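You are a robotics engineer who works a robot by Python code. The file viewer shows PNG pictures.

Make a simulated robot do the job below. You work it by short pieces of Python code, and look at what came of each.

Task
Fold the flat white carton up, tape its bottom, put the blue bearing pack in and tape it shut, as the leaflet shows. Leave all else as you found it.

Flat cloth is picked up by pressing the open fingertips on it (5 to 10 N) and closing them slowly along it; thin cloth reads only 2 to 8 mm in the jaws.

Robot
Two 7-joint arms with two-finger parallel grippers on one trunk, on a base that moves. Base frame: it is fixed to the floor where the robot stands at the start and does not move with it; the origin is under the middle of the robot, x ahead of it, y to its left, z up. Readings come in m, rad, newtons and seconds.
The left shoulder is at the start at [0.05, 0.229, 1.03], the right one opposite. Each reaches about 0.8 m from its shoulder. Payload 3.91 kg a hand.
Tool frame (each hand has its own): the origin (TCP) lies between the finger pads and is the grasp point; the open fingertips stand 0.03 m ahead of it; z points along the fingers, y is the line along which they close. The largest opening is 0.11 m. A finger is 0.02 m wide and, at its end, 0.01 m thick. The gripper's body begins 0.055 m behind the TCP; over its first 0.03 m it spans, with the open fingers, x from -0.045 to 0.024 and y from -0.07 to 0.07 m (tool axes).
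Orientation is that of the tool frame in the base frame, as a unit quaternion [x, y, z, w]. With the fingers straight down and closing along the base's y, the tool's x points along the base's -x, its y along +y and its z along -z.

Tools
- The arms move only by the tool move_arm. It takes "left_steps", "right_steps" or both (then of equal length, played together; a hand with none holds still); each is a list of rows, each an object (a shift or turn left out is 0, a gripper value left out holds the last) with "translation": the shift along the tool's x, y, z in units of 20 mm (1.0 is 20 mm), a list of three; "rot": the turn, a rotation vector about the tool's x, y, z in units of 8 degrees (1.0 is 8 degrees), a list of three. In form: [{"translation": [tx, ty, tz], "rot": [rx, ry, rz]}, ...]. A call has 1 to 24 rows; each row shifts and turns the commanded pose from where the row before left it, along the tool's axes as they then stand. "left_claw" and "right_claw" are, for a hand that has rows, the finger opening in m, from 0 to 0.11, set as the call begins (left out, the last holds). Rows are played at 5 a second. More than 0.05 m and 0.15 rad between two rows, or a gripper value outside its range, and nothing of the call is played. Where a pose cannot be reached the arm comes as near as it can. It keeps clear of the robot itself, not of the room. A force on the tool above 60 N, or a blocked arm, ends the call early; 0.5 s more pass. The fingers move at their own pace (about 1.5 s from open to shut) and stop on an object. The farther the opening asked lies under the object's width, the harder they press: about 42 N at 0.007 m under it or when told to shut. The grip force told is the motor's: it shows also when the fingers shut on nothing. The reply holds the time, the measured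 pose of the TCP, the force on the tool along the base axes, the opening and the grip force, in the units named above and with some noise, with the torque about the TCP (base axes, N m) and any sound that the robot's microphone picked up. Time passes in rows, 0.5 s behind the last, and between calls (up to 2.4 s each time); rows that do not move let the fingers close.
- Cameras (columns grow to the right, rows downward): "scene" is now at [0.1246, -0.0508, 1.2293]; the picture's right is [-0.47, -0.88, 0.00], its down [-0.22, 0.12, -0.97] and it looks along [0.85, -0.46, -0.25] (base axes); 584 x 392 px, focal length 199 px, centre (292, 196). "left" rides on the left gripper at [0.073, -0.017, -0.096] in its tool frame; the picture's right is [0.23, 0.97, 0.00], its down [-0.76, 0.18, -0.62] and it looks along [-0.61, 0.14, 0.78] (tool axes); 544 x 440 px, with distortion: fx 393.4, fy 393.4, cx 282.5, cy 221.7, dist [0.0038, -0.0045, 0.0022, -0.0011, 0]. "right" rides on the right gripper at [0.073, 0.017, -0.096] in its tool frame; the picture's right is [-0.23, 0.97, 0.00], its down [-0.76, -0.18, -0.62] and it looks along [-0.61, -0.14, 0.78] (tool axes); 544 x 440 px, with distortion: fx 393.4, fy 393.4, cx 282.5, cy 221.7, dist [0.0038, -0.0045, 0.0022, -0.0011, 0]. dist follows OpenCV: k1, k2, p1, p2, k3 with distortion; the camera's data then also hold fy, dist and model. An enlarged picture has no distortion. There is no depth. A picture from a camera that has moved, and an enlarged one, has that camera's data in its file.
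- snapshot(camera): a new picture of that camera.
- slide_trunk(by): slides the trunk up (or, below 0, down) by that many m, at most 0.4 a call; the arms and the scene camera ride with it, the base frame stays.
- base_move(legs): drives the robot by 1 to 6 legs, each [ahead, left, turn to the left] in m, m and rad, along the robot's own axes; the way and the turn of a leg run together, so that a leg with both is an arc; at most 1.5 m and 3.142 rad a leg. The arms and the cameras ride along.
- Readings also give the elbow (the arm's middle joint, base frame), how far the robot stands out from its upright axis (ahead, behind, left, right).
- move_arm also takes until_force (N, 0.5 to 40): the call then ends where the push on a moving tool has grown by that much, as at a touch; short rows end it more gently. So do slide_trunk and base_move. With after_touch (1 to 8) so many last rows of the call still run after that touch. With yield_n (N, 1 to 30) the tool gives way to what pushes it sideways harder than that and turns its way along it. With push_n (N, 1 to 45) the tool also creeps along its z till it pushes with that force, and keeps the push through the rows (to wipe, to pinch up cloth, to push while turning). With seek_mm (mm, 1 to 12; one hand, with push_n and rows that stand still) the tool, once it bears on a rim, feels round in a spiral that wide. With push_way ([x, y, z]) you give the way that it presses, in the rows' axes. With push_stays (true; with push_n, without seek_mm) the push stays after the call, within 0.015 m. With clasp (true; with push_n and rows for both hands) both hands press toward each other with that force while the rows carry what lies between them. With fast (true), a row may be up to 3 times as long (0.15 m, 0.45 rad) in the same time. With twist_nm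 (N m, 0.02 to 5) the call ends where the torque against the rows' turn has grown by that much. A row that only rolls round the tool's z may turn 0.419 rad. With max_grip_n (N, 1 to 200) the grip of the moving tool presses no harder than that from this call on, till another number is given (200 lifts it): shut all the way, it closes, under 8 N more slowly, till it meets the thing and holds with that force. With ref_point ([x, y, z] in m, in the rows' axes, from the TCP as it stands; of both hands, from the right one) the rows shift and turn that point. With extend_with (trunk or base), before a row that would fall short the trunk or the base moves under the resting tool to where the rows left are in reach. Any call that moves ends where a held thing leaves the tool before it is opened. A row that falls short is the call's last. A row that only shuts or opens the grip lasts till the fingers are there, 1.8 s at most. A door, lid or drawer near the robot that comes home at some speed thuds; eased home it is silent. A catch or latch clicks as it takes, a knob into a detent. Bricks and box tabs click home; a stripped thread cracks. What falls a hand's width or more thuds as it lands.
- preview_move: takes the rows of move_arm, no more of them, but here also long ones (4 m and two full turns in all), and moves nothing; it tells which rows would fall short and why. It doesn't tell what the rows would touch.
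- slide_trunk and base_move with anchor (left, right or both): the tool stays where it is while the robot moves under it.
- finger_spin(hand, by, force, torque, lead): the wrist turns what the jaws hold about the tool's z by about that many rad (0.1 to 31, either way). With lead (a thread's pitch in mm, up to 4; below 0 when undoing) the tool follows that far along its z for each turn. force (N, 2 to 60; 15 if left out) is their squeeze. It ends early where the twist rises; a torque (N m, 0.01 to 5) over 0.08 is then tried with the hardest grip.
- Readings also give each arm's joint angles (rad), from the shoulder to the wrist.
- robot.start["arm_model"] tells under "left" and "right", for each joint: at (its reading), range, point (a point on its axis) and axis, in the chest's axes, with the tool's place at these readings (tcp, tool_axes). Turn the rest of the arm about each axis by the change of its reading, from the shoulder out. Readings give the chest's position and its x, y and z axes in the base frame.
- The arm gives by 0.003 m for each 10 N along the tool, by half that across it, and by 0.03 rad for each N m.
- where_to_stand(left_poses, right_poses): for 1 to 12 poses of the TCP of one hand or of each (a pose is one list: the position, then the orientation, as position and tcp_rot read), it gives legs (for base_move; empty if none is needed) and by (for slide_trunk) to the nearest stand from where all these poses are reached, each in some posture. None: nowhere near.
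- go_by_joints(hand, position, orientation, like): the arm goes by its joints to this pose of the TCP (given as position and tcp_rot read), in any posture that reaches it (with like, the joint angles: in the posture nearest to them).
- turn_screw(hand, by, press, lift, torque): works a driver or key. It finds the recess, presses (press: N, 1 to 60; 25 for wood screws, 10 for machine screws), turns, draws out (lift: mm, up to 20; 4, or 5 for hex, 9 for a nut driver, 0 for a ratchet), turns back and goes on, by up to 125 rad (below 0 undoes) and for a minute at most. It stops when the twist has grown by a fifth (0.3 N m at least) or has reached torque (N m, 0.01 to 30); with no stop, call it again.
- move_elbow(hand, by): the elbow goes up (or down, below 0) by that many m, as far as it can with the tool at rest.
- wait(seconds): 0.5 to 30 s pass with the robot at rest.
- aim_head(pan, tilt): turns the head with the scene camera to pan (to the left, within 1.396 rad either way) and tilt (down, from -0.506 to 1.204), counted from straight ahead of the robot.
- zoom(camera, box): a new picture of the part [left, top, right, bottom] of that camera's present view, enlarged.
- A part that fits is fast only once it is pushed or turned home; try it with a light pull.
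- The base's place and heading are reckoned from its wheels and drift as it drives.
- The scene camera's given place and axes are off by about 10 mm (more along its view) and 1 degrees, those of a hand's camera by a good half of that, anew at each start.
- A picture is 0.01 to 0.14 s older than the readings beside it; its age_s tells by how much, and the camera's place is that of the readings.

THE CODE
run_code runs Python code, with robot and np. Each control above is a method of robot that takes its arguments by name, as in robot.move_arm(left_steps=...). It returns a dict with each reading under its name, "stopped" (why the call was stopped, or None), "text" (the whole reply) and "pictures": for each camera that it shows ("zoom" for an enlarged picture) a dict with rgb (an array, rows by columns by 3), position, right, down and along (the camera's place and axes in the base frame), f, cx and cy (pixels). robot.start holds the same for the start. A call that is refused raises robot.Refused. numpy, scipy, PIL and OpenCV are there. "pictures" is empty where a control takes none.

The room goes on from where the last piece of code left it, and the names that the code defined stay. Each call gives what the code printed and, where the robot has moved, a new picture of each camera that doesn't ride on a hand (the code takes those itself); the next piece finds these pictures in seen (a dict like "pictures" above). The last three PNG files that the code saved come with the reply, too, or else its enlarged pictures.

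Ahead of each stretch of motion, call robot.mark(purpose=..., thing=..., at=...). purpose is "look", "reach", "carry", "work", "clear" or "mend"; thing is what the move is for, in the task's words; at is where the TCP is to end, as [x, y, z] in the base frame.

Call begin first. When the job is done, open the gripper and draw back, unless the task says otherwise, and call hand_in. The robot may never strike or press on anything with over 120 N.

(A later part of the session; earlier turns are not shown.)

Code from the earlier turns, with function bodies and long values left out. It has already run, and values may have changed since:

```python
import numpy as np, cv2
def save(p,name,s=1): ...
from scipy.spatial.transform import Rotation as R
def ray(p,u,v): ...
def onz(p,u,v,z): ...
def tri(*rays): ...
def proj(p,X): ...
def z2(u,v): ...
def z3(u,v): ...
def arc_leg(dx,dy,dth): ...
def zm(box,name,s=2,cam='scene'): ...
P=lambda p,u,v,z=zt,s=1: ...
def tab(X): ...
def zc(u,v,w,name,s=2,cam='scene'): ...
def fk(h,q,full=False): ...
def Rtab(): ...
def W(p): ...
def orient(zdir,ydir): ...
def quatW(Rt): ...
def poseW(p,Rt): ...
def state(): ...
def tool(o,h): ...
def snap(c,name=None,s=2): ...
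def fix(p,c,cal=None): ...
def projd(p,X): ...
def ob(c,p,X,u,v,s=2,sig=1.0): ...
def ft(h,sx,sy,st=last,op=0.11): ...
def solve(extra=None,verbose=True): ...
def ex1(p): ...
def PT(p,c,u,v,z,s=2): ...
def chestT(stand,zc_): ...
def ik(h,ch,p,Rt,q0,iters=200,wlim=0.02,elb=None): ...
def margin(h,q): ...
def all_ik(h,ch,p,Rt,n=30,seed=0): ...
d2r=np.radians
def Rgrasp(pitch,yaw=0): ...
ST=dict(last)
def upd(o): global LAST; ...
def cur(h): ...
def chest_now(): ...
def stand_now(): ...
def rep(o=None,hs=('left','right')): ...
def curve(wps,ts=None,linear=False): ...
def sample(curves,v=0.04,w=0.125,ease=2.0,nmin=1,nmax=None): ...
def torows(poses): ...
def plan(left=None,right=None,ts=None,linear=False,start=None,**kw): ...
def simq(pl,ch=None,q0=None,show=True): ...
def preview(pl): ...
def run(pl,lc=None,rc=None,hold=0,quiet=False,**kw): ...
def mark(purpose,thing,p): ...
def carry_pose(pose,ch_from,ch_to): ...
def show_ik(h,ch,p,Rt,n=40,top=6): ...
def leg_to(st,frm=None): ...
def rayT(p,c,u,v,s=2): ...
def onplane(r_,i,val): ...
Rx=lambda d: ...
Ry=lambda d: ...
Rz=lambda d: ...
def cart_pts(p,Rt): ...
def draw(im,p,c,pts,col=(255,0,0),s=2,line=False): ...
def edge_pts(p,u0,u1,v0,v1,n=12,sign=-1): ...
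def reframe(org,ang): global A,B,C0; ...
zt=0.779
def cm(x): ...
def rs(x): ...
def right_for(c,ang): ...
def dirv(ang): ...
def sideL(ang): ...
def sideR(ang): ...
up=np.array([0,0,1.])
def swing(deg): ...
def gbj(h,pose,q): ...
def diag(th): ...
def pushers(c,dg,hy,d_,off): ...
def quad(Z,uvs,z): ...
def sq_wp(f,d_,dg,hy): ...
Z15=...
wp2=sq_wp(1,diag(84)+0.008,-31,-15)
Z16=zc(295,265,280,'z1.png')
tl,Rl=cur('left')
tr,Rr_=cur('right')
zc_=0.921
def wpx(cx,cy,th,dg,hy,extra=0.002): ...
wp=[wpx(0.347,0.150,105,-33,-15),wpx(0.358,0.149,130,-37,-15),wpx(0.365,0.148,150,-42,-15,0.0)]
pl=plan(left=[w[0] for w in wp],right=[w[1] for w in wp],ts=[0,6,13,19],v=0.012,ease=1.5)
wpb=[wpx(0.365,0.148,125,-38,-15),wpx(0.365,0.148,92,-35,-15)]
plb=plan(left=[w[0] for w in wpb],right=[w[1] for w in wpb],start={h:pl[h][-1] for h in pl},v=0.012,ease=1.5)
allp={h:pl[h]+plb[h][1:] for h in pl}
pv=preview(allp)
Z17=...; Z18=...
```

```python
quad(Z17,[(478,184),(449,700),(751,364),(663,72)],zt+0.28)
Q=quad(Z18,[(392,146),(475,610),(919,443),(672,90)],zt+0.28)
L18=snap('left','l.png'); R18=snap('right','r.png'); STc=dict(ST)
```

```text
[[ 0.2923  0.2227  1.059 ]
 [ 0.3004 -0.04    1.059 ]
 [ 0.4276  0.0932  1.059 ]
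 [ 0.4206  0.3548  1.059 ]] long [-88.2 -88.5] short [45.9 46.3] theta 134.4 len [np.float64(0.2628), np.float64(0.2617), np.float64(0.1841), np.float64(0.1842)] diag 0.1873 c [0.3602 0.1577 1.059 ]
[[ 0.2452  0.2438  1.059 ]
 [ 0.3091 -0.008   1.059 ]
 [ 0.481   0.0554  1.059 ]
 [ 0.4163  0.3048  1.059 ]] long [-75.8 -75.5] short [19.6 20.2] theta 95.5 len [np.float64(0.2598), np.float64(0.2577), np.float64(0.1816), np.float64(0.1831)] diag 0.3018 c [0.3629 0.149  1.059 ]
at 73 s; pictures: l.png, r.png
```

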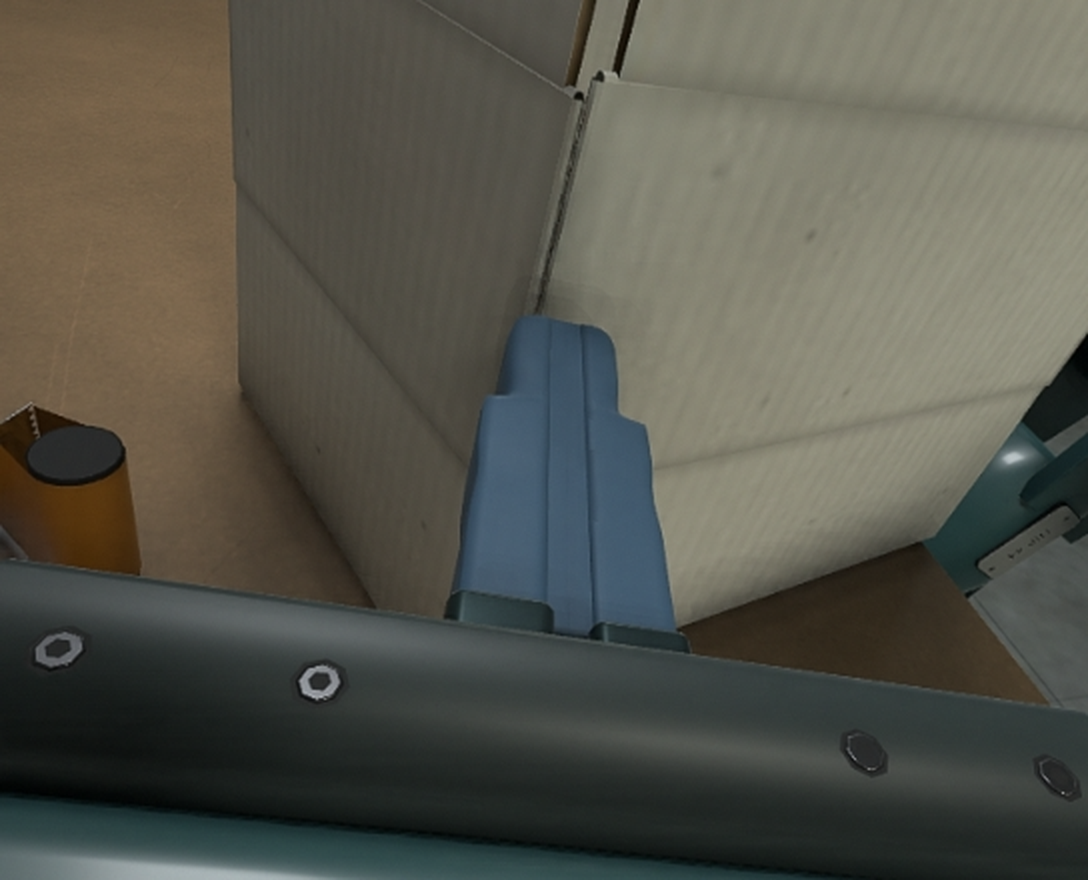

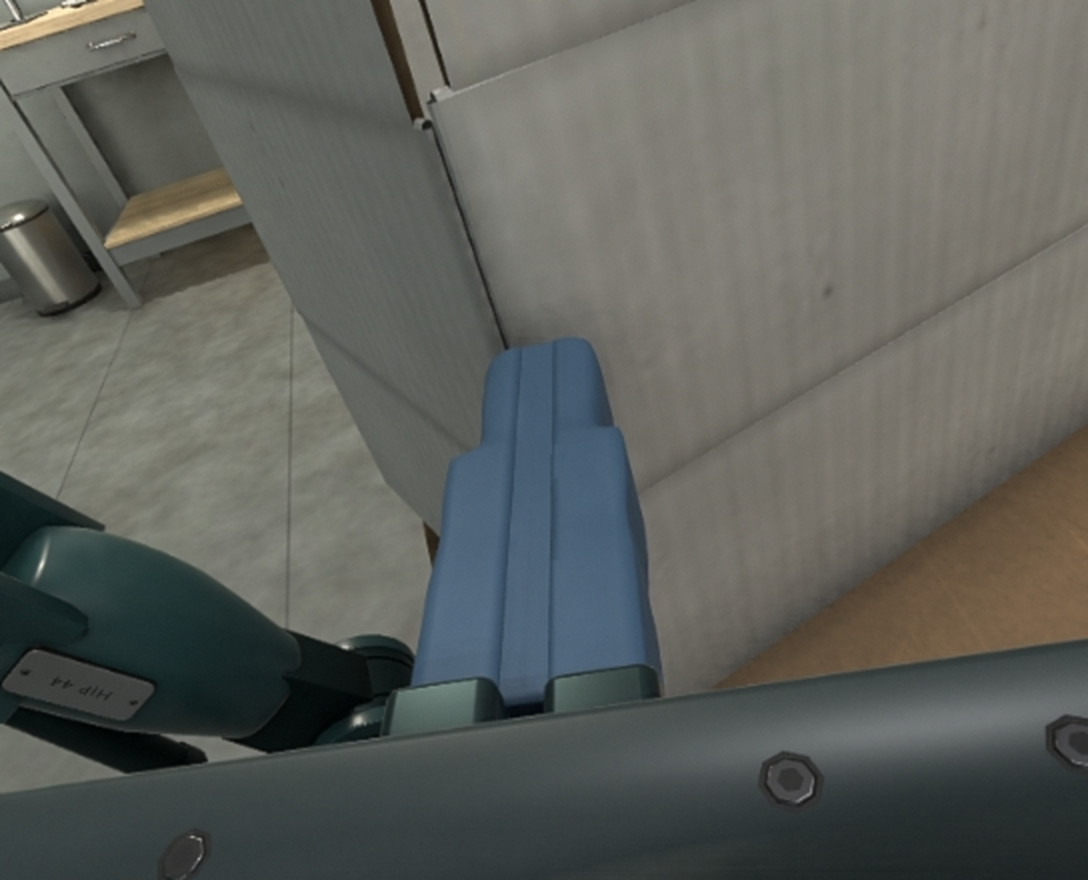

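```python
def boxpts(lo,hi,st=0.012):
    g=[np.linspace(l_,h_,max(2,int(np.ceil((h_-l_)/st))+1)) for l_,h_ in zip(lo,hi)]
    G=np.array(np.meshgrid(*g,indexing='ij')).reshape(3,-1).T
    return G[np.any(np.isclose(G,lo)|np.isclose(G,hi),axis=1)]
def hand_model(h,op):
    o2=op/2; cy=-0.017 if h=='left' else 0.017; yb=max(0.058,o2+0.016)
    fing=np.vstack([boxpts([-.01,o2,.005],[.01,o2+.01,.03],.006),boxpts([-.01,-o2-.01,.005],[.01,-o2,.03],.006),boxpts([-.01,o2,-.055],[.01,o2+.015,.005],.008),boxpts([-.01,-o2-.015,-.055],[.01,-o2,.005],.008)])
    ring=np.array([[0.043*np.cos(t),0.043*np.sin(t),z] for t in np.linspace(0,2*np.pi,16,endpoint=False) for z in np.linspace(-0.235,-0.115,9)])
    body=np.vstack([boxpts([-.045,-yb,-.085],[.024,yb,-.055]),boxpts([-.045,-.055,-.115],[.028,.055,-.085]),ring,boxpts([0.058,cy-.02,-.13],[0.105,cy+.02,-.083])])
    return fing,body
def obb_dist(Pn,obb):
    c_,M,hf=obb; q=np.abs((Pn-c_)@M)-hf
    return np.linalg.norm(np.maximum(q,0),axis=1)+np.minimum(q.max(1),0)
def panel(p,q,z0,z1,th=0.0018):
    d=np.array([q[0]-p[0],q[1]-p[1],0]); Ln=np.linalg.norm(d); d/=Ln
    return (np.array([(p[0]+q[0])/2,(p[1]+q[1])/2,(z0+z1)/2]),np.column_stack([d,np.cross(up,d),up]),np.array([Ln/2,th,(z1-z0)/2]))
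def flap(p,q,zh,cen,deg,th=0.0018,f=0.09):
    d=np.array([q[0]-p[0],q[1]-p[1],0]); Ln=np.linalg.norm(d); d/=Ln; mid=np.array([(p[0]+q[0])/2,(p[1]+q[1])/2,zh])
    n=np.cross(up,d); n*=np.sign(n@(np.array([cen[0],cen[1],zh])-mid)); w=np.cos(d2r(deg))*up+np.sin(d2r(deg))*n
    return (mid+w*f/2,np.column_stack([d,np.cross(w,d),w]),np.array([Ln/2-0.003,th,f/2]))
def box_obbs(Q,zh,fa,z0=None):
    p0,p3,p2,p1=Q; cen=np.mean(Q,0); sides={'L':(p0,p3),'N':(p3,p2),'R':(p2,p1),'F':(p1,p0)}; o_={}
    for k,(p,q) in sides.items():
        o_['w'+k]=panel(p,q,z0 or zt,zh); o_['f'+k]=flap(p,q,zh,cen,fa.get(k,0))
    return o_
LEAF={'leaf':(np.array([0.948,0.163,0.91]),Rx(-30.3),np.array([0.212,0.003,0.152])),'leafprop':(np.array([0.948,0.19,0.85]),np.eye(3),np.array([0.19,0.07,0.07])),'table':(np.array([0.7,0.375,zt-0.015]),np.eye(3),np.array([0.7,0.375,0.015]))}
def clearance(h,poses,obbs,op=0.0,parts=(0,1),sub=2):
    hm=hand_model(h,op); Pm=np.vstack([hm[i] for i in parts]); best={}
    dense=[]
    for (p0,R0),(p1,R1) in zip(poses[:-1],poses[1:]):
        for k in range(sub): dense.append((p0+(p1-p0)*k/sub,R0@R.from_rotvec(R.from_matrix(R0.T@R1).as_rotvec()*k/sub).as_matrix()))
    dense.append(poses[-1])
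    for i,(p,Rt) in enumerate(dense):
        Pn=p+Pm@Rt.T
        for k,ob_ in (obbs(i/max(1,len(dense)-1)) if callable(obbs) else obbs).items():
            d=obb_dist(Pn,ob_).min()
            if k not in best or d<best[k][0]: best[k]=(round(float(d),3),i/sub)
    return {k:v for k,v in best.items() if v[0]<0.035}
from scipy.spatial import cKDTree
def handgap(pl,ol=0,orr=0):
    a=np.vstack(hand_model('left',ol)); b=np.vstack(hand_model('right',orr))
    return min(cKDTree(pl_[0]+a@pl_[1].T).query(pr[0]+b@pr[1].T)[0].min() for pl_,pr in zip(pl['left'],pl['right']))
zH=zt+0.19
p0_,p3_,p2_,p1_=Q; cen=Q.mean(0); cen[2]=zH
e2=(p1_-p0_+p2_-p3_); e2[2]=0; e2/=np.linalg.norm(e2); e1=np.cross(up,e2)
hF=(p0_+p1_)/2; hF[2]=zH; hN=(p2_+p3_)/2; hN[2]=zH
def rot(ax,deg): return R.from_rotvec(np.array(ax)*d2r(deg)).as_matrix()
RL0=rot(e1,-10)@orient(-up,-e1)            # left: leaning to the left, camera toward the box's right
RR0=rot(e2,12)@rot(e1,10)@orient(-up,e1)   # right: leaning right and toward the robot
print(RL0[:,2],RR0[:,2])
def touch_pose(hinge,inw,deg,r,Rt,h,op=0.0,gap=0.0):
    w=np.cos(d2r(deg))*up+np.sin(d2r(deg))*inw; n=np.sin(d2r(deg))*up-np.cos(d2r(deg))*inw
    tipc=np.array([[x,y,0.03] for x in(-.01,.01) for y in(-op/2-.01,op/2+.01)])@Rt.T
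    low=(tipc@n).min(); mid=(Rt@[0,0,0.03])
    lat=np.cross(w,n)
    return hinge+w*(r-mid@w)+n*(0.002+gap-low)-lat*(mid@lat),Rt
def arc(hinge,inw,degs,rs,Rt,h,op=0.0): return [touch_pose(hinge,inw,d_,r_,Rt,h,op) for d_,r_ in zip(degs,rs)]
sL=touch_pose(hF,-e1,0,0.07,RL0,'left',gap=0.008); sR=touch_pose(hN,e1,0,0.07,RR0,'right',gap=0.008)
tl,Rl=cur('left'); tr,Rr_=cur('right')
def mixR(R0,R1,f): return R0@R.from_rotvec(R.from_matrix(R0.T@R1).as_rotvec()*f).as_matrix()
pl=plan(left=[([0.185,0.262,1.02],mixR(Rl,RL0,0.4)),([0.25,0.285,1.105],mixR(Rl,RL0,0.8)),sL],right=[([0.53,0.015,1.0],mixR(Rr_,RR0,0.4)),([0.465,-0.005,1.085],mixR(Rr_,RR0,0.8)),sR],v=0.03,w=0.11)
sq=simq(pl); preview(pl); ob0={**box_obbs(Q,zH,{}),**LEAF}
for h in pl: print(h,clearance(h,pl[h],ob0))
degs=np.linspace(0,130,14); rs=np.linspace(0.07,0.06,14)
pl2=plan(left=arc(hF,-e1,degs,rs,RL0,'left'),right=arc(hN,e1,degs,rs,RR0,'right'),start={'left':sL,'right':sR},v=0.012)
simq(pl2,q0={h:sq[h][-1][0] for h in sq}); ob1={k:v for k,v in ob0.items() if k not in('fN','fF')}
for h in pl2: print(h,clearance(h,pl2[h],ob1))
print(handgap(pl2)); preview({h:pl[h]+pl2[h][1:] for h in pl})
```

```text
[ 0.1632  0.0592 -0.9848] [-0.2331  0.1333 -0.9633]
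left 16 rows; max err 0.0 min margin 0.4 q end [ 1.77  0.15 -1.71  1.1  -1.3   1.4  -0.3 ] elbow [0.06  0.084 1.253]
right 16 rows; max err 0.0655 min margin 0.01 q end [-0.65  2.51  0.96  2.5  -1.28  0.81 -0.27] elbow [ 0.717 -0.045  1.395]
preview: right hand would fall short: row 9, 10, 11, 12, 13, 14, 15 (row 9: joint 4 at its end (1 is at the shoulder); short by 0.01 m and 0.035 rad; the last pose is in reach with the trunk moved by -0.05 m; with extend_with the robot looks for a place from which the rows are in reach)
left {'wL': (0.009, 0.0), 'fL': (0.025, 3.0), 'wF': (0.01, 0.0), 'fF': (0.004, 16.0)}
right {'wN': (0.01, 0.0), 'fN': (0.008, 16.0), 'wR': (0.01, 0.0), 'fR': (0.023, 3.5)}
left 16 rows; max err 0.0 min margin 0.55 q end [ 1.57  0.21 -1.7   1.43 -1.55  1.27 -0.02] elbow [0.042 0.087 1.193]
right 16 rows; max err 0.0193 min margin 0.01 q end [-1.14  2.56  0.98  2.29 -1.74  0.85 -0.18] elbow [0.703 0.036 1.297]
left {'fL': (0.022, 16.0), 'fR': (0.008, 16.0)}
right {'fL': (0.007, 16.0), 'wN': (0.029, 16.0), 'fR': (0.022, 16.0)}
0.033832069799471114
preview: right hand would fall short: row 7, 8, 9, 10, 11, 12, 13, 14, 15, 16, 23, 24 (row 7: joint 4 at its end (1 is at the shoulder); short by 0.01 m and 0.035 rad; another posture of the arm reaches the last pose; with extend_with the robot looks for a place from which the rows are in reach)
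at 73 s; pictures: scene
```

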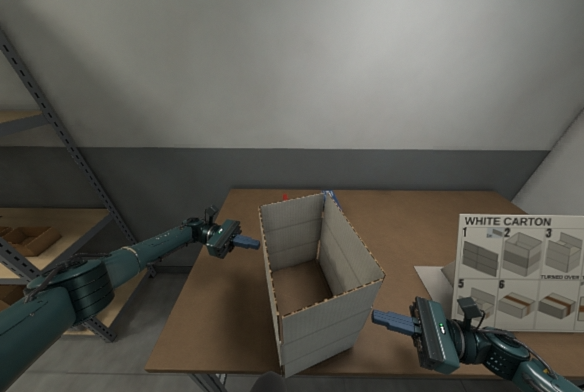

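```python
RL0=rot(e2,6)@rot(e1,-11)@orient(-up,-e1); RR0=rot(e2,-2)@rot(e1,11)@orient(-up,e1)
sL=touch_pose(hN,e1,0,0.07,RL0,'left',gap=0.008); sR=touch_pose(hF,-e1,0,0.07,RR0,'right',gap=0.008)
print(sL[0],sR[0])
pl=plan(left=[([0.195,0.15,0.985],mixR(Rl,RL0,0.3)),([0.25,0.02,1.075],mixR(Rl,RL0,0.65)),([0.335,-0.02,1.085],mixR(Rl,RL0,0.9)),sL],right=[([0.535,0.15,0.97],mixR(Rr_,RR0,0.25)),([0.485,0.28,1.07],mixR(Rr_,RR0,0.6)),([0.40,0.325,1.09],mixR(Rr_,RR0,0.9)),sR],v=0.03,w=0.11)
sq=simq(pl); preview(pl)
for h in pl: print(h,clearance(h,pl[h],ob0))
pl2=plan(left=arc(hN,e1,degs,rs,RL0,'left'),right=arc(hF,-e1,degs,rs,RR0,'right'),start={'left':sL,'right':sR},v=0.012)
sq2=simq(pl2,q0={h:sq[h][-1][0] for h in sq})
for h in pl2: print(h,clearance(h,pl2[h],ob1))
print(handgap(pl2)); preview({h:pl[h]+pl2[h][1:] for h in pl})
for r_,l_ in zip(sq['right'][::3],sq['left'][::3]): print(r_[0].round(2),r_[2][3].round(2),r_[2][5].round(2),'|',l_[0].round(2),l_[2][3].round(2))
```

```text
[ 0.3976 -0.0001  1.0683] [0.3289 0.2961 1.0684]
left 19 rows; max err 0.0077 min margin 0.01 q end [ 1.95  0.05 -1.62  2.08 -1.47  1.3   0.8 ] elbow [0.092 0.069 1.308]
right 19 rows; max err 0.0 min margin 0.37 q end [ 1.68  0.13 -1.58  0.92 -1.3   1.59 -1.1 ] elbow [0.564 0.094 1.231]
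preview: every row is in reach
left {'wL': (0.009, 1.0), 'fL': (-0.001, 13.0), 'fN': (-0.001, 13.5), 'wF': (0.009, 0.5)}
right {'wN': (0.01, 0.0), 'wR': (0.01, 0.0), 'fR': (0.003, 13.5), 'fF': (0.004, 14.0)}
left 16 rows; max err 0.0 min margin 0.43 q end [ 1.68  0.16 -1.8   1.99 -1.77  1.24  0.64] elbow [0.057 0.088 1.224]
right 16 rows; max err 0.0 min margin 0.43 q end [ 1.57  0.36 -1.7   1.41 -1.38  1.35 -0.88] elbow [0.636 0.084 1.191]
left {'fL': (0.012, 15.0), 'wN': (0.032, 16.0), 'fR': (0.015, 16.0)}
right {'fL': (0.012, 16.0), 'fR': (0.011, 16.0)}
0.030326792572631125
preview: every row is in reach
[-0.44  0.93 -0.11  1.93 -0.58  0.95 -1.93] [ 0.8  -0.27  1.02] [ 0.7  -0.    0.92] | [ 1.02  0.42 -1.37  0.65 -0.3   1.61 -1.99] [-0.02  0.03  1.05]
[-0.19  1.05 -0.2   1.89 -0.7   0.94 -1.73] [ 0.82 -0.22  1.04] [0.72 0.05 0.97] | [ 1.02  0.77 -1.36  1.3  -0.44  1.2  -1.75] [-0.11 -0.02  1.07]
[ 0.39  1.06 -0.49  1.77 -0.97  1.09 -1.38] [ 0.81 -0.13  1.05] [0.71 0.15 1.06] | [ 1.18  1.08 -1.45  1.91 -0.78  0.84 -1.24] [-0.18 -0.07  1.14]
[ 0.9   0.89 -0.74  1.57 -1.19  1.34 -1.16] [ 0.78 -0.04  1.08] [0.66 0.23 1.15] | [ 1.43  1.16 -1.5   2.32 -1.22  0.8  -0.51] [-0.19 -0.08  1.18]
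[ 1.33  0.64 -1.04  1.26 -1.32  1.54 -1.13] [0.72 0.04 1.14] [0.59 0.3  1.23] | [ 1.66  0.88 -1.47  2.5  -1.54  1.05  0.29] [-0.14 -0.01  1.22]
[ 1.61  0.31 -1.36  0.91 -1.35  1.64 -1.21] [0.62 0.09 1.21] [0.47 0.34 1.27] | [ 1.86  0.38 -1.5   2.4  -1.53  1.27  0.77] [-0.01  0.06  1.28]
[ 1.68  0.13 -1.55  0.9  -1.32  1.6  -1.11] [0.57 0.09 1.23] [0.37 0.32 1.26] | [ 1.94  0.07 -1.6   2.11 -1.48  1.31  0.81] [0.09 0.07 1.31]
at 73 s; pictures: scene
```

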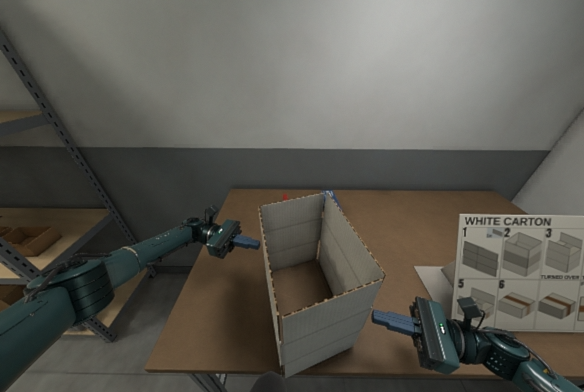

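```python
def arm_clear(sq,obbs):
    out={}
    for h,rec in sq.items():
        for i,(q,e,ps) in enumerate(rec):
            seg=np.vstack([np.linspace(ps[1],ps[3],12),np.linspace(ps[3],ps[5],12)]); rad=np.r_[np.linspace(0.06,0.07,12),np.linspace(0.07,0.045,12)]
            for k,ob_ in obbs.items():
                d=(obb_dist(seg,ob_)-rad).min()
                if (h,k) not in out or d<out[(h,k)][0]: out[(h,k)]=(round(float(d),3),i)
    return {k:v for k,v in out.items() if v[0]<0.04}
pl=plan(left=[([0.205,0.175,1.01],mixR(Rl,RL0,0.3)),([0.27,0.075,1.11],mixR(Rl,RL0,0.65)),([0.355,0.005,1.118],mixR(Rl,RL0,0.92)),sL],right=[([0.525,0.13,1.0],mixR(Rr_,RR0,0.28)),([0.465,0.235,1.105],mixR(Rr_,RR0,0.63)),([0.37,0.295,1.118],mixR(Rr_,RR0,0.92)),sR],ts=[0,1,2,2.9,3.6],v=0.03,w=0.11)
sq=simq(pl); pv=preview(pl); cl={h:clearance(h,pl[h],ob0) for h in pl}; print(cl,arm_clear(sq,ob0))
if 'every row' in pv['text'] and min(v[0] for h in cl for v in cl[h].values())>0.003:
    mark('reach','bottom short flaps of the carton',sR[0])
    o=run(pl)
    Z19=zc(305,250,330,'z1.png'); L19=snap('left','l.png',1.5); R19=snap('right','r.png',1.5)
```

```text
left 19 rows; max err 0.0 min margin 0.2 q end [ 1.99  0.05 -1.65  2.08 -1.44  1.26  0.79] elbow [0.093 0.064 1.32 ]
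right 19 rows; max err 0.0 min margin 0.35 q end [ 1.69  0.13 -1.59  0.92 -1.28  1.58 -1.1 ] elbow [0.564 0.094 1.233]
preview: every row is in reach
{'left': {'wL': (0.007, 1.5), 'fL': (0.012, 3.0), 'fN': (0.005, 17.0), 'wF': (0.008, 1.0), 'fF': (0.022, 2.5)}, 'right': {'wN': (0.009, 1.0), 'fN': (0.028, 2.5), 'wR': (0.008, 1.5), 'fR': (0.017, 3.5), 'fF': (0.005, 19.0)}} {}
t 77.1 stopped: None
left [ 0.3971 -0.0009  1.0675] z [ 0.141  0.163 -0.976] y [ 0.338 -0.935 -0.107] F [ 0.9 -0.   0.2] M [-0.02 -0.02 -0.02] open 0.0 29.4
   q [2.316, -0.021, -1.866, 2.082, -1.208, 0.922, 0.698] elbow [0.113 0.009 1.399]
right [0.3297 0.2953 1.0677] z [-0.17  -0.101 -0.98 ] y [-0.342  0.939 -0.037] F [-0.1  0.7  0.6] M [-0.02 -0.01 -0.01] open 0.0002 33.0
   q [1.506, 0.093, -1.182, 0.916, -1.667, 1.777, -1.086] elbow [0.553 0.095 1.184]
   | left joints allow a turn about the tool's z of: [3.665, -2.269]
   | right joints allow a turn about the tool's z of: [4.014, -1.92]
   | stops so far: 1
   left off target [-0.5 -0.8 -0.8] mm [ 0.1  0.2 -0. ] deg
   right off target [ 0.8 -0.7 -0.7] mm [-0.2  0.2  0.1] deg
at 77 s; pictures: scene, z1.png, l.png, r.png
```

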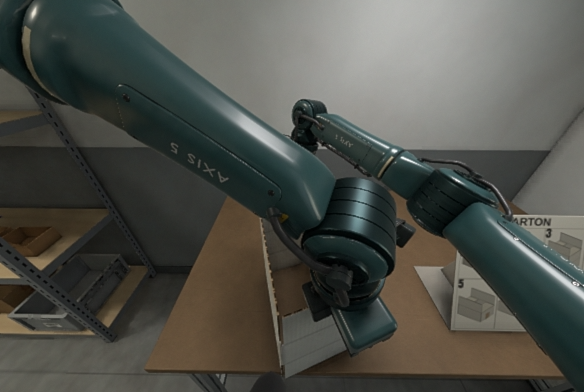

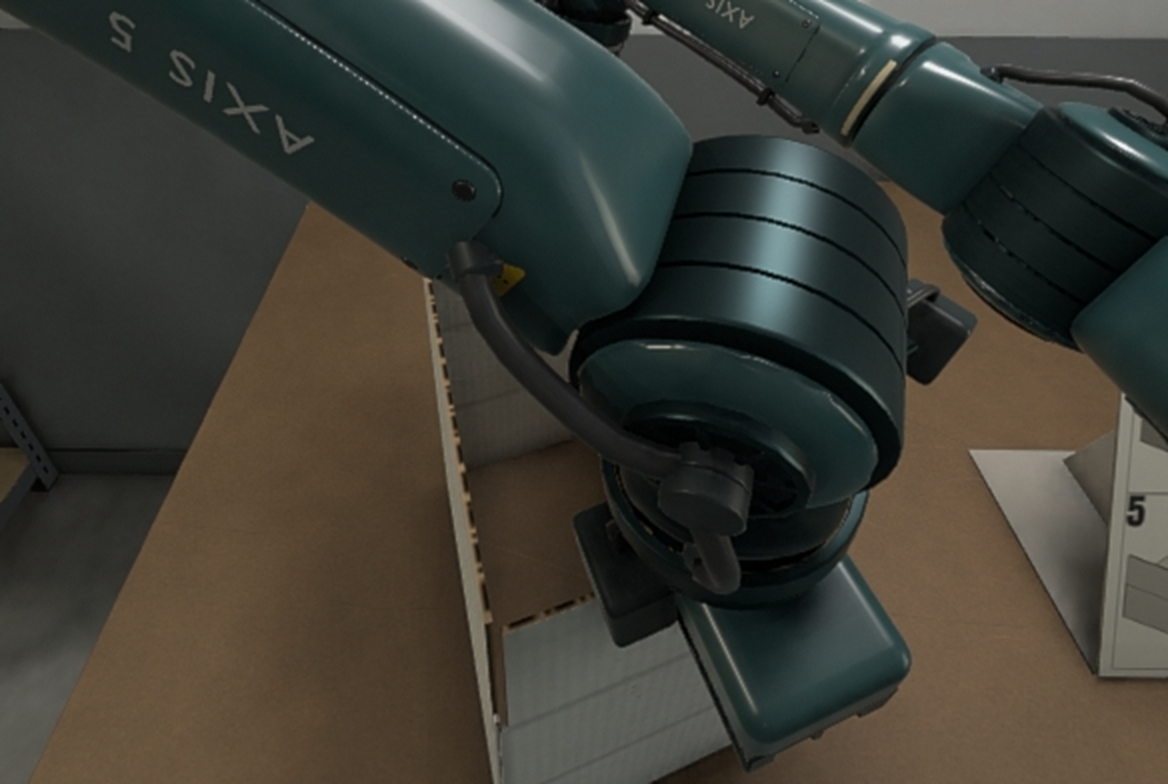

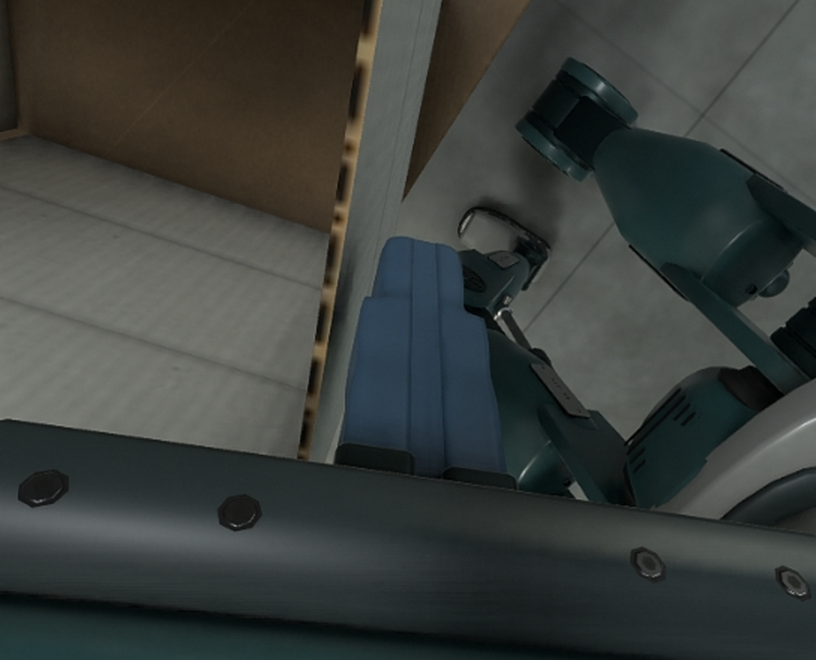

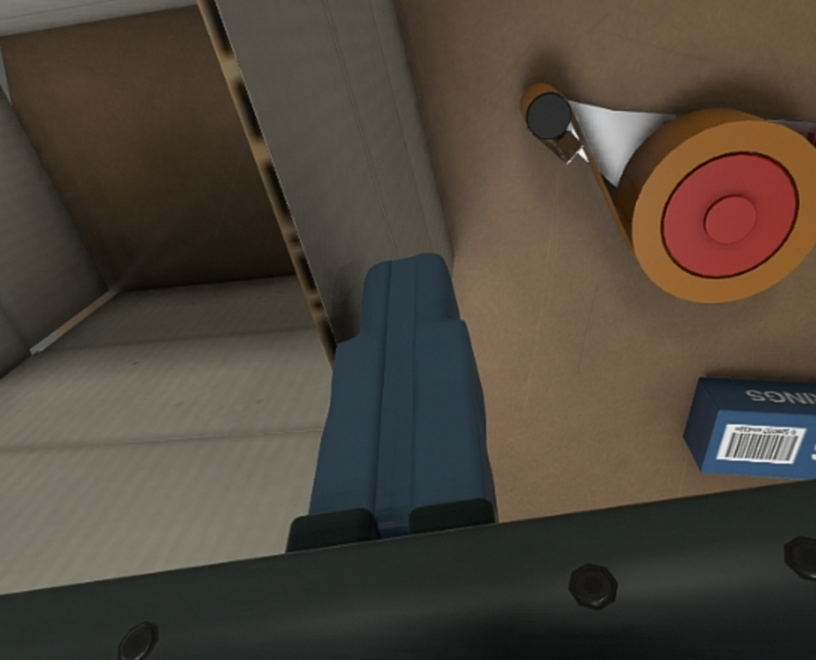

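```python
Zg5=zc(440,125,208,'z2.png',cam='right'); Zg6=zc(375,88,92,'z3.png',cam='right'); STd=dict(ST)
dg_=np.linspace(0,75,8); rs_=np.linspace(0.07,0.063,8)
pl=plan(left=arc(hN,e1,dg_,rs_,RL0,'left'),right=arc(hF,-e1,dg_,rs_,RR0,'right'),v=0.009,ease=1)
mark('work','bottom short flaps of the carton',pl['right'][-1][0])
o=run(pl,hold=3)
L20=snap('left'); R20=snap('right'); save(np.hstack([L20['rgb'],R20['rgb']]),'lr.png',1.3)
```

```text
t 80.4 stopped: None
left [0.37   0.0751 1.0205] z [ 0.146  0.161 -0.976] y [ 0.336 -0.936 -0.104] F [ 1.8 -2.7  2.2] M [-0.05 -0.05 -0.03] open 0.0 29.3
   q [2.175, 0.056, -2.056, 1.988, -1.325, 0.853, 0.522] elbow [0.09  0.041 1.362]
right [0.3541 0.2226 1.0223] z [-0.173 -0.09  -0.981] y [-0.34   0.94  -0.026] F [-2.2  1.8  3.3] M [ 0.04  0.03 -0.01] open 0.0002 32.0
   q [1.339, 0.34, -1.19, 1.456, -1.667, 1.73, -0.833] elbow [0.632 0.078 1.134]
   | left_mean force: [-2.14, -2.52, 2.63]
   | right_mean force: [1.12, 2.77, 2.84]
   | left joints allow a turn about the tool's z of: [3.491, -3.142]
   | right joints allow a turn about the tool's z of: [3.84, -2.094]
   | stops so far: 1
   left off target [-0.4  0.4  0.6] mm [ 0.  -0.1 -0.2] deg
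   right off target [-1.9  1.2  1.7] mm [ 0.4  0.3 -0.1] deg
at 80 s; pictures: scene, z2.png, z3.png, lr.png
```

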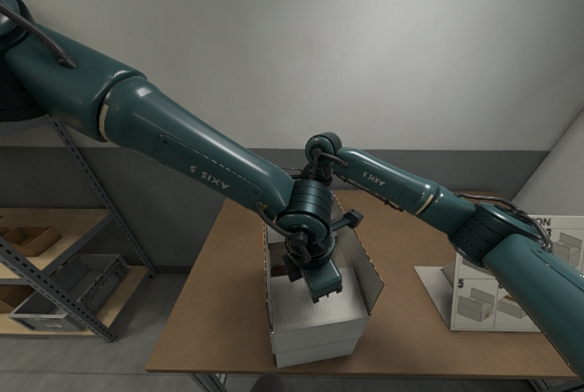

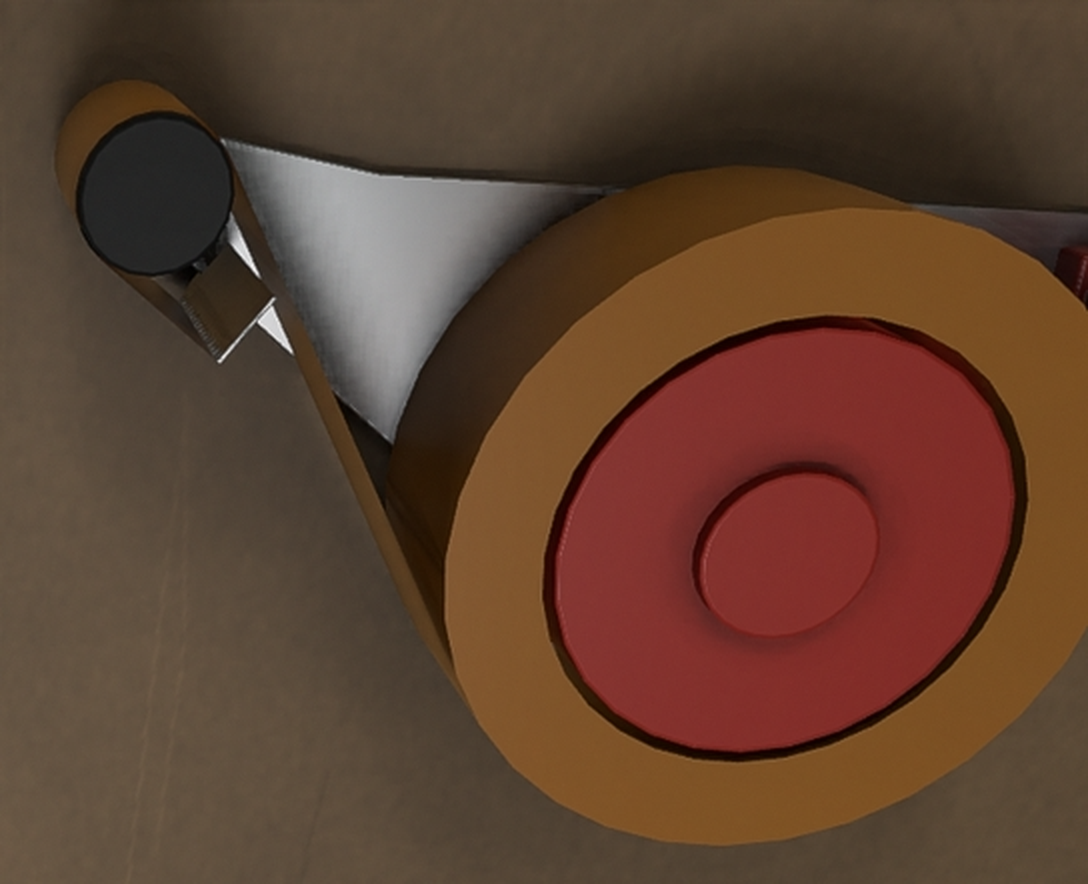

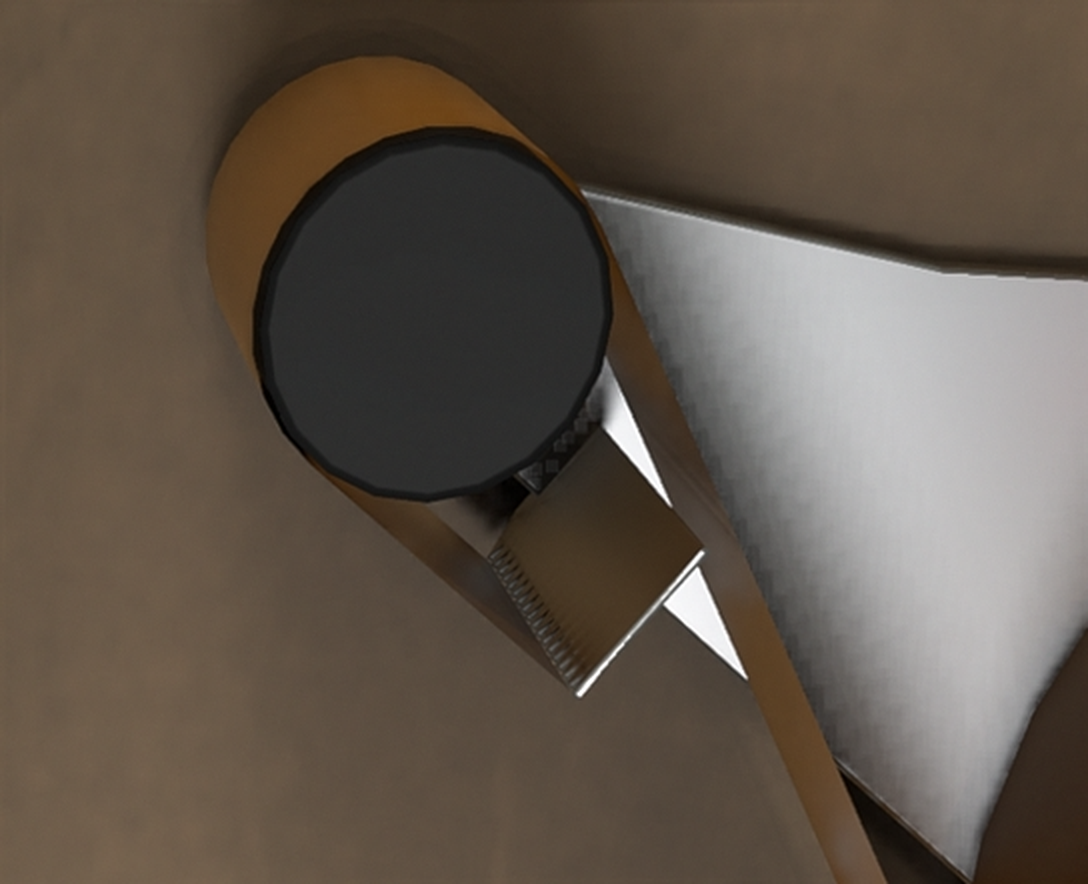

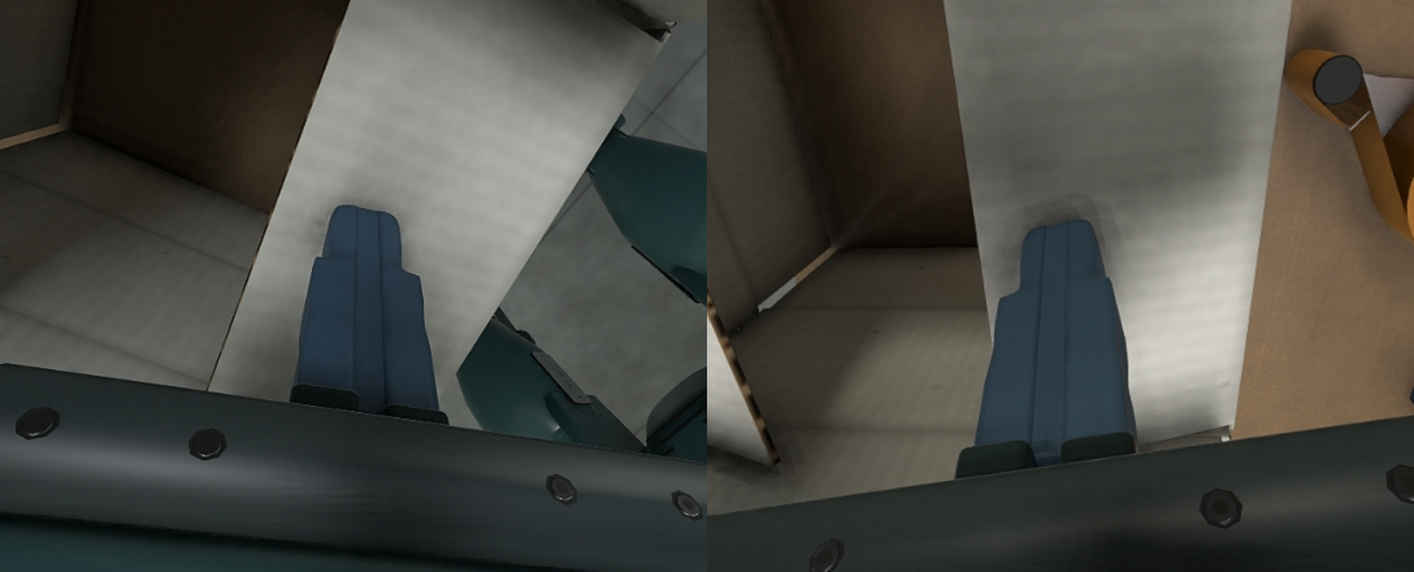

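```python
Z20=zc(320,290,250,'z1.png'); save(L20,'l.png',2); save(R20,'r.png',2)
```

```text
at 80 s; pictures: z1.png, l.png, r.png
```

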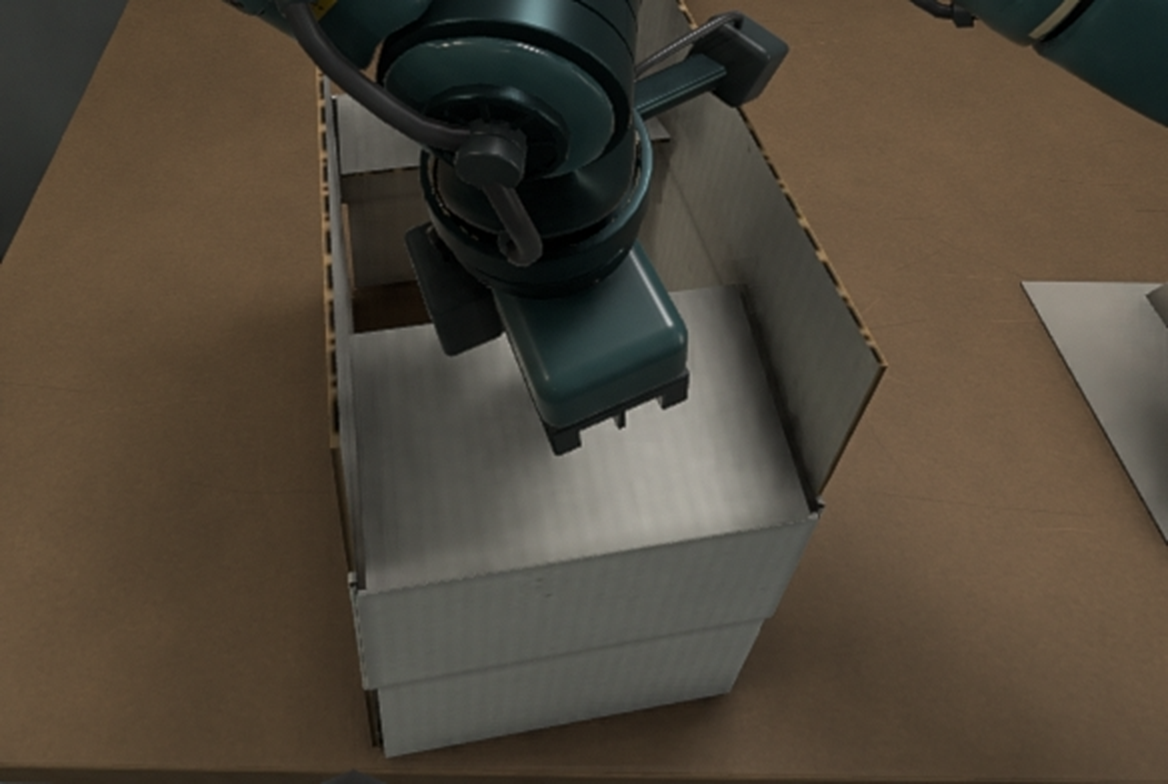

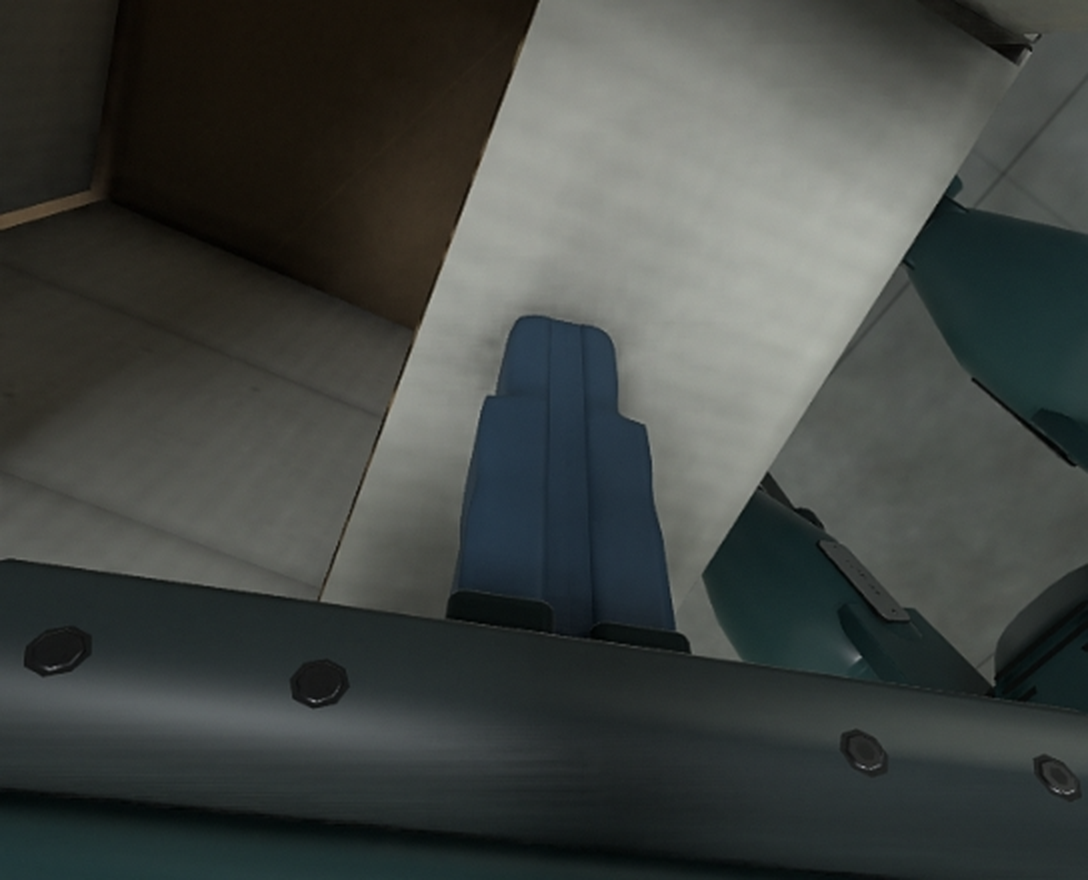

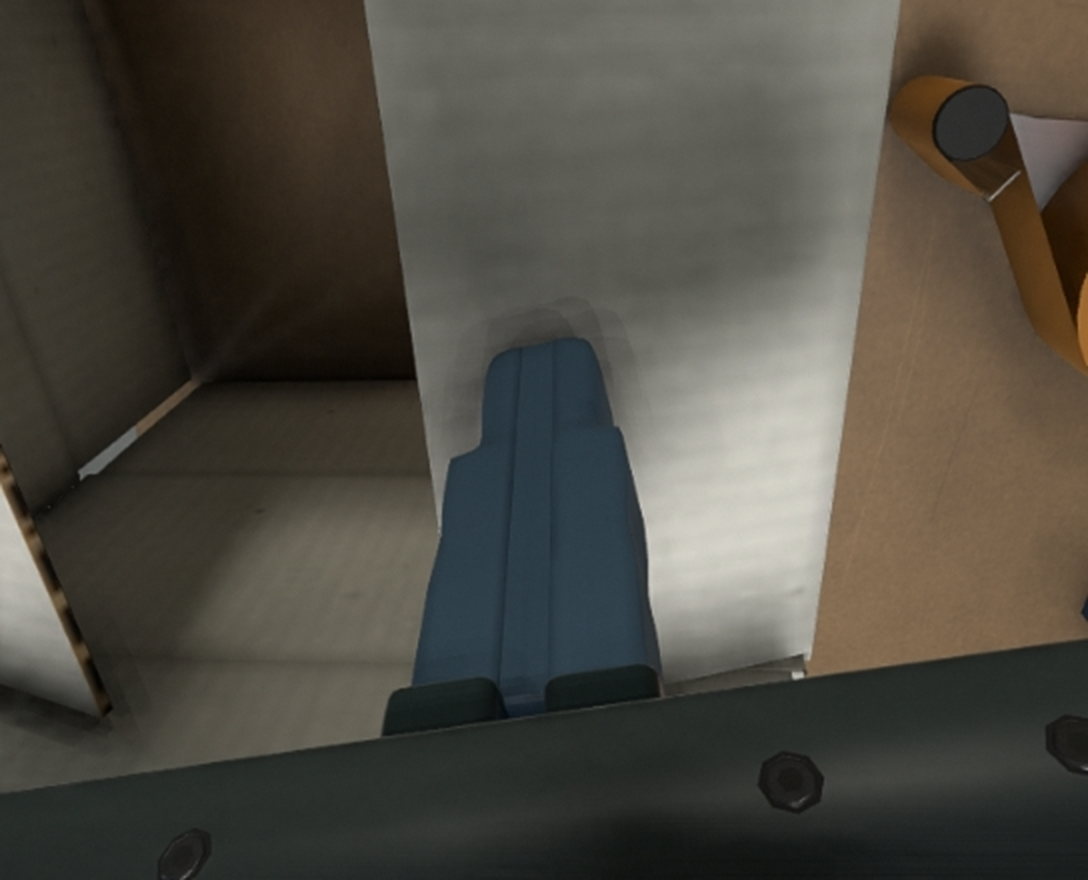

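```python
print('hinge corners',PT(Z20,'scene',355,592,zH),PT(Z20,'scene',820,515,zH),PT(Z20,'scene',330,96,zH))
print('P2 by left cam',tri(rayT(Z20,'scene',820,512),rayT(L20,'left',1030,52)),'P1',PT(R20,'right',803,665,zH))
print('bottom',PT(Z20,'scene',386,757,zt),PT(Z20,'scene',729,693,zt))
print('long flap tops',PT(Z20,'scene',335,447,zt+0.28),PT(Z20,'scene',322,80,zt+0.28),PT(Z20,'scene',884,366,zt+0.28),PT(Z20,'scene',682,5,zt+.28))
print('near flap corner',tri(rayT(Z20,'scene',738,285),rayT(R20,'right',105,714)))
print('far edge',PT(R20,'right',899,0,zH),PT(R20,'right',811,655,zH))
```

```text
hinge corners [0.2916 0.0066 0.969 ] [0.471  0.0348 0.969 ] [0.2522 0.267  0.969 ]
P2 by left cam (array([0.4705, 0.0363, 0.9682]), [0.001094781587974826, 0.001094781587974659]) P1 [0.4314 0.2933 0.969 ]
bottom [0.296  0.0078 0.779 ] [0.4685 0.0347 0.779 ]
long flap tops [0.2897 0.0132 1.059 ] [0.2645 0.1834 1.059 ] [0.4747 0.0427 1.059 ] [0.4442 0.2427 1.059 ]
near flap corner (array([0.4544, 0.1196, 0.9953]), [0.0005795222231686458, 0.0005795222231687219])
far edge [0.2801 0.2707 0.969 ] [0.4276 0.2944 0.969 ]
at 80 s; pictures: none, as the robot has not moved
```

```python
def setbox(cx,cy,angd):
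    global cen,e1,e2,Q,hN,hF,hL,hR
    cen=np.array([cx,cy,zH]); e2=dirv(angd); e1=dirv(angd+90)
    Q=np.array([cen+0.13*e1-0.09*e2,cen-0.13*e1-0.09*e2,cen-0.13*e1+0.09*e2,cen+0.13*e1+0.09*e2])
    hN=cen-0.13*e1; hF=cen+0.13*e1; hL=cen-0.09*e2; hR=cen+0.09*e2
setbox(0.3615,0.150,8.7)
RL1=rot(e2,6)@rot(e1,-11)@orient(-up,-e1); RR1=rot(e2,-2)@rot(e1,11)@orient(-up,e1)
tl,Rl=cur('left'); tr,Rr_=cur('right')
dg_=np.linspace(84,130,6); rs_=np.linspace(0.061,0.059,6); fs=[0.3,0.6,0.9,1,1,1]
wl=[touch_pose(hN,e1,d_,r_,mixR(Rl,RL1,f),'left') for d_,r_,f in zip(dg_,rs_,fs)]; wr=[touch_pose(hF,-e1,d_,r_,mixR(Rr_,RR1,f),'right') for d_,r_,f in zip(dg_,rs_,fs)]
pl=plan(left=wl,right=wr,v=0.005,w=0.04,ease=0.5)
ob1={k:v for k,v in box_obbs(Q,zH,{}).items() if k not in('fN','fF')}
print({h:clearance(h,pl[h],ob1) for h in pl},handgap(pl)); pv=preview(pl)
if 'every row' in pv['text']:
    mark('work','bottom short flaps of the carton',pl['right'][-1][0])
    o=run(pl,until_force=7)
    L21=snap('left'); R21=snap('right'); save(np.hstack([L21['rgb'],R21['rgb']]),'lr.png',1.3); Z21=zc(320,290,250,'z1.png')
```

```text
{'left': {'fL': (0.018, 11.5), 'wN': (0.032, 12.0), 'fR': (0.012, 12.0)}, 'right': {'fL': (0.012, 12.0), 'fR': (0.018, 12.0), 'wF': (0.034, 12.0)}} 0.03433303172564639
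preview: every row is in reach
t 83.3 stopped: None
left [0.369  0.0706 0.969 ] z [ 0.177  0.132 -0.975] y [ 0.156 -0.982 -0.105] F [1.5 0.5 4.5] M [-0.05 -0.06  0.02] open 0.0 29.7
   q [2.066, 0.028, -2.135, 1.997, -1.482, 0.761, 0.431] elbow [0.094 0.057 1.334]
right [0.3579 0.2278 0.9682] z [-0.178 -0.063 -0.982] y [-0.159  0.987 -0.035] F [-2.4 -0.3  4. ] M [0.03 0.04 0.01] open 0.0002 32.5
   q [1.253, 0.354, -1.232, 1.447, -1.751, 1.627, -0.682] elbow [0.634 0.072 1.11 ]
   | left joints allow a turn about the tool's z of: [3.316, -3.142]
   | right joints allow a turn about the tool's z of: [3.84, -2.269]
   | stops so far: 1
   left off target [0.9 1.6 0.6] mm [ 0.1 -0.3  0.3] deg
   right off target [ 2.7 -1.5 -0.1] mm [ 0.  -0.3  0.5] deg
at 83 s; pictures: scene, lr.png, z1.png
```

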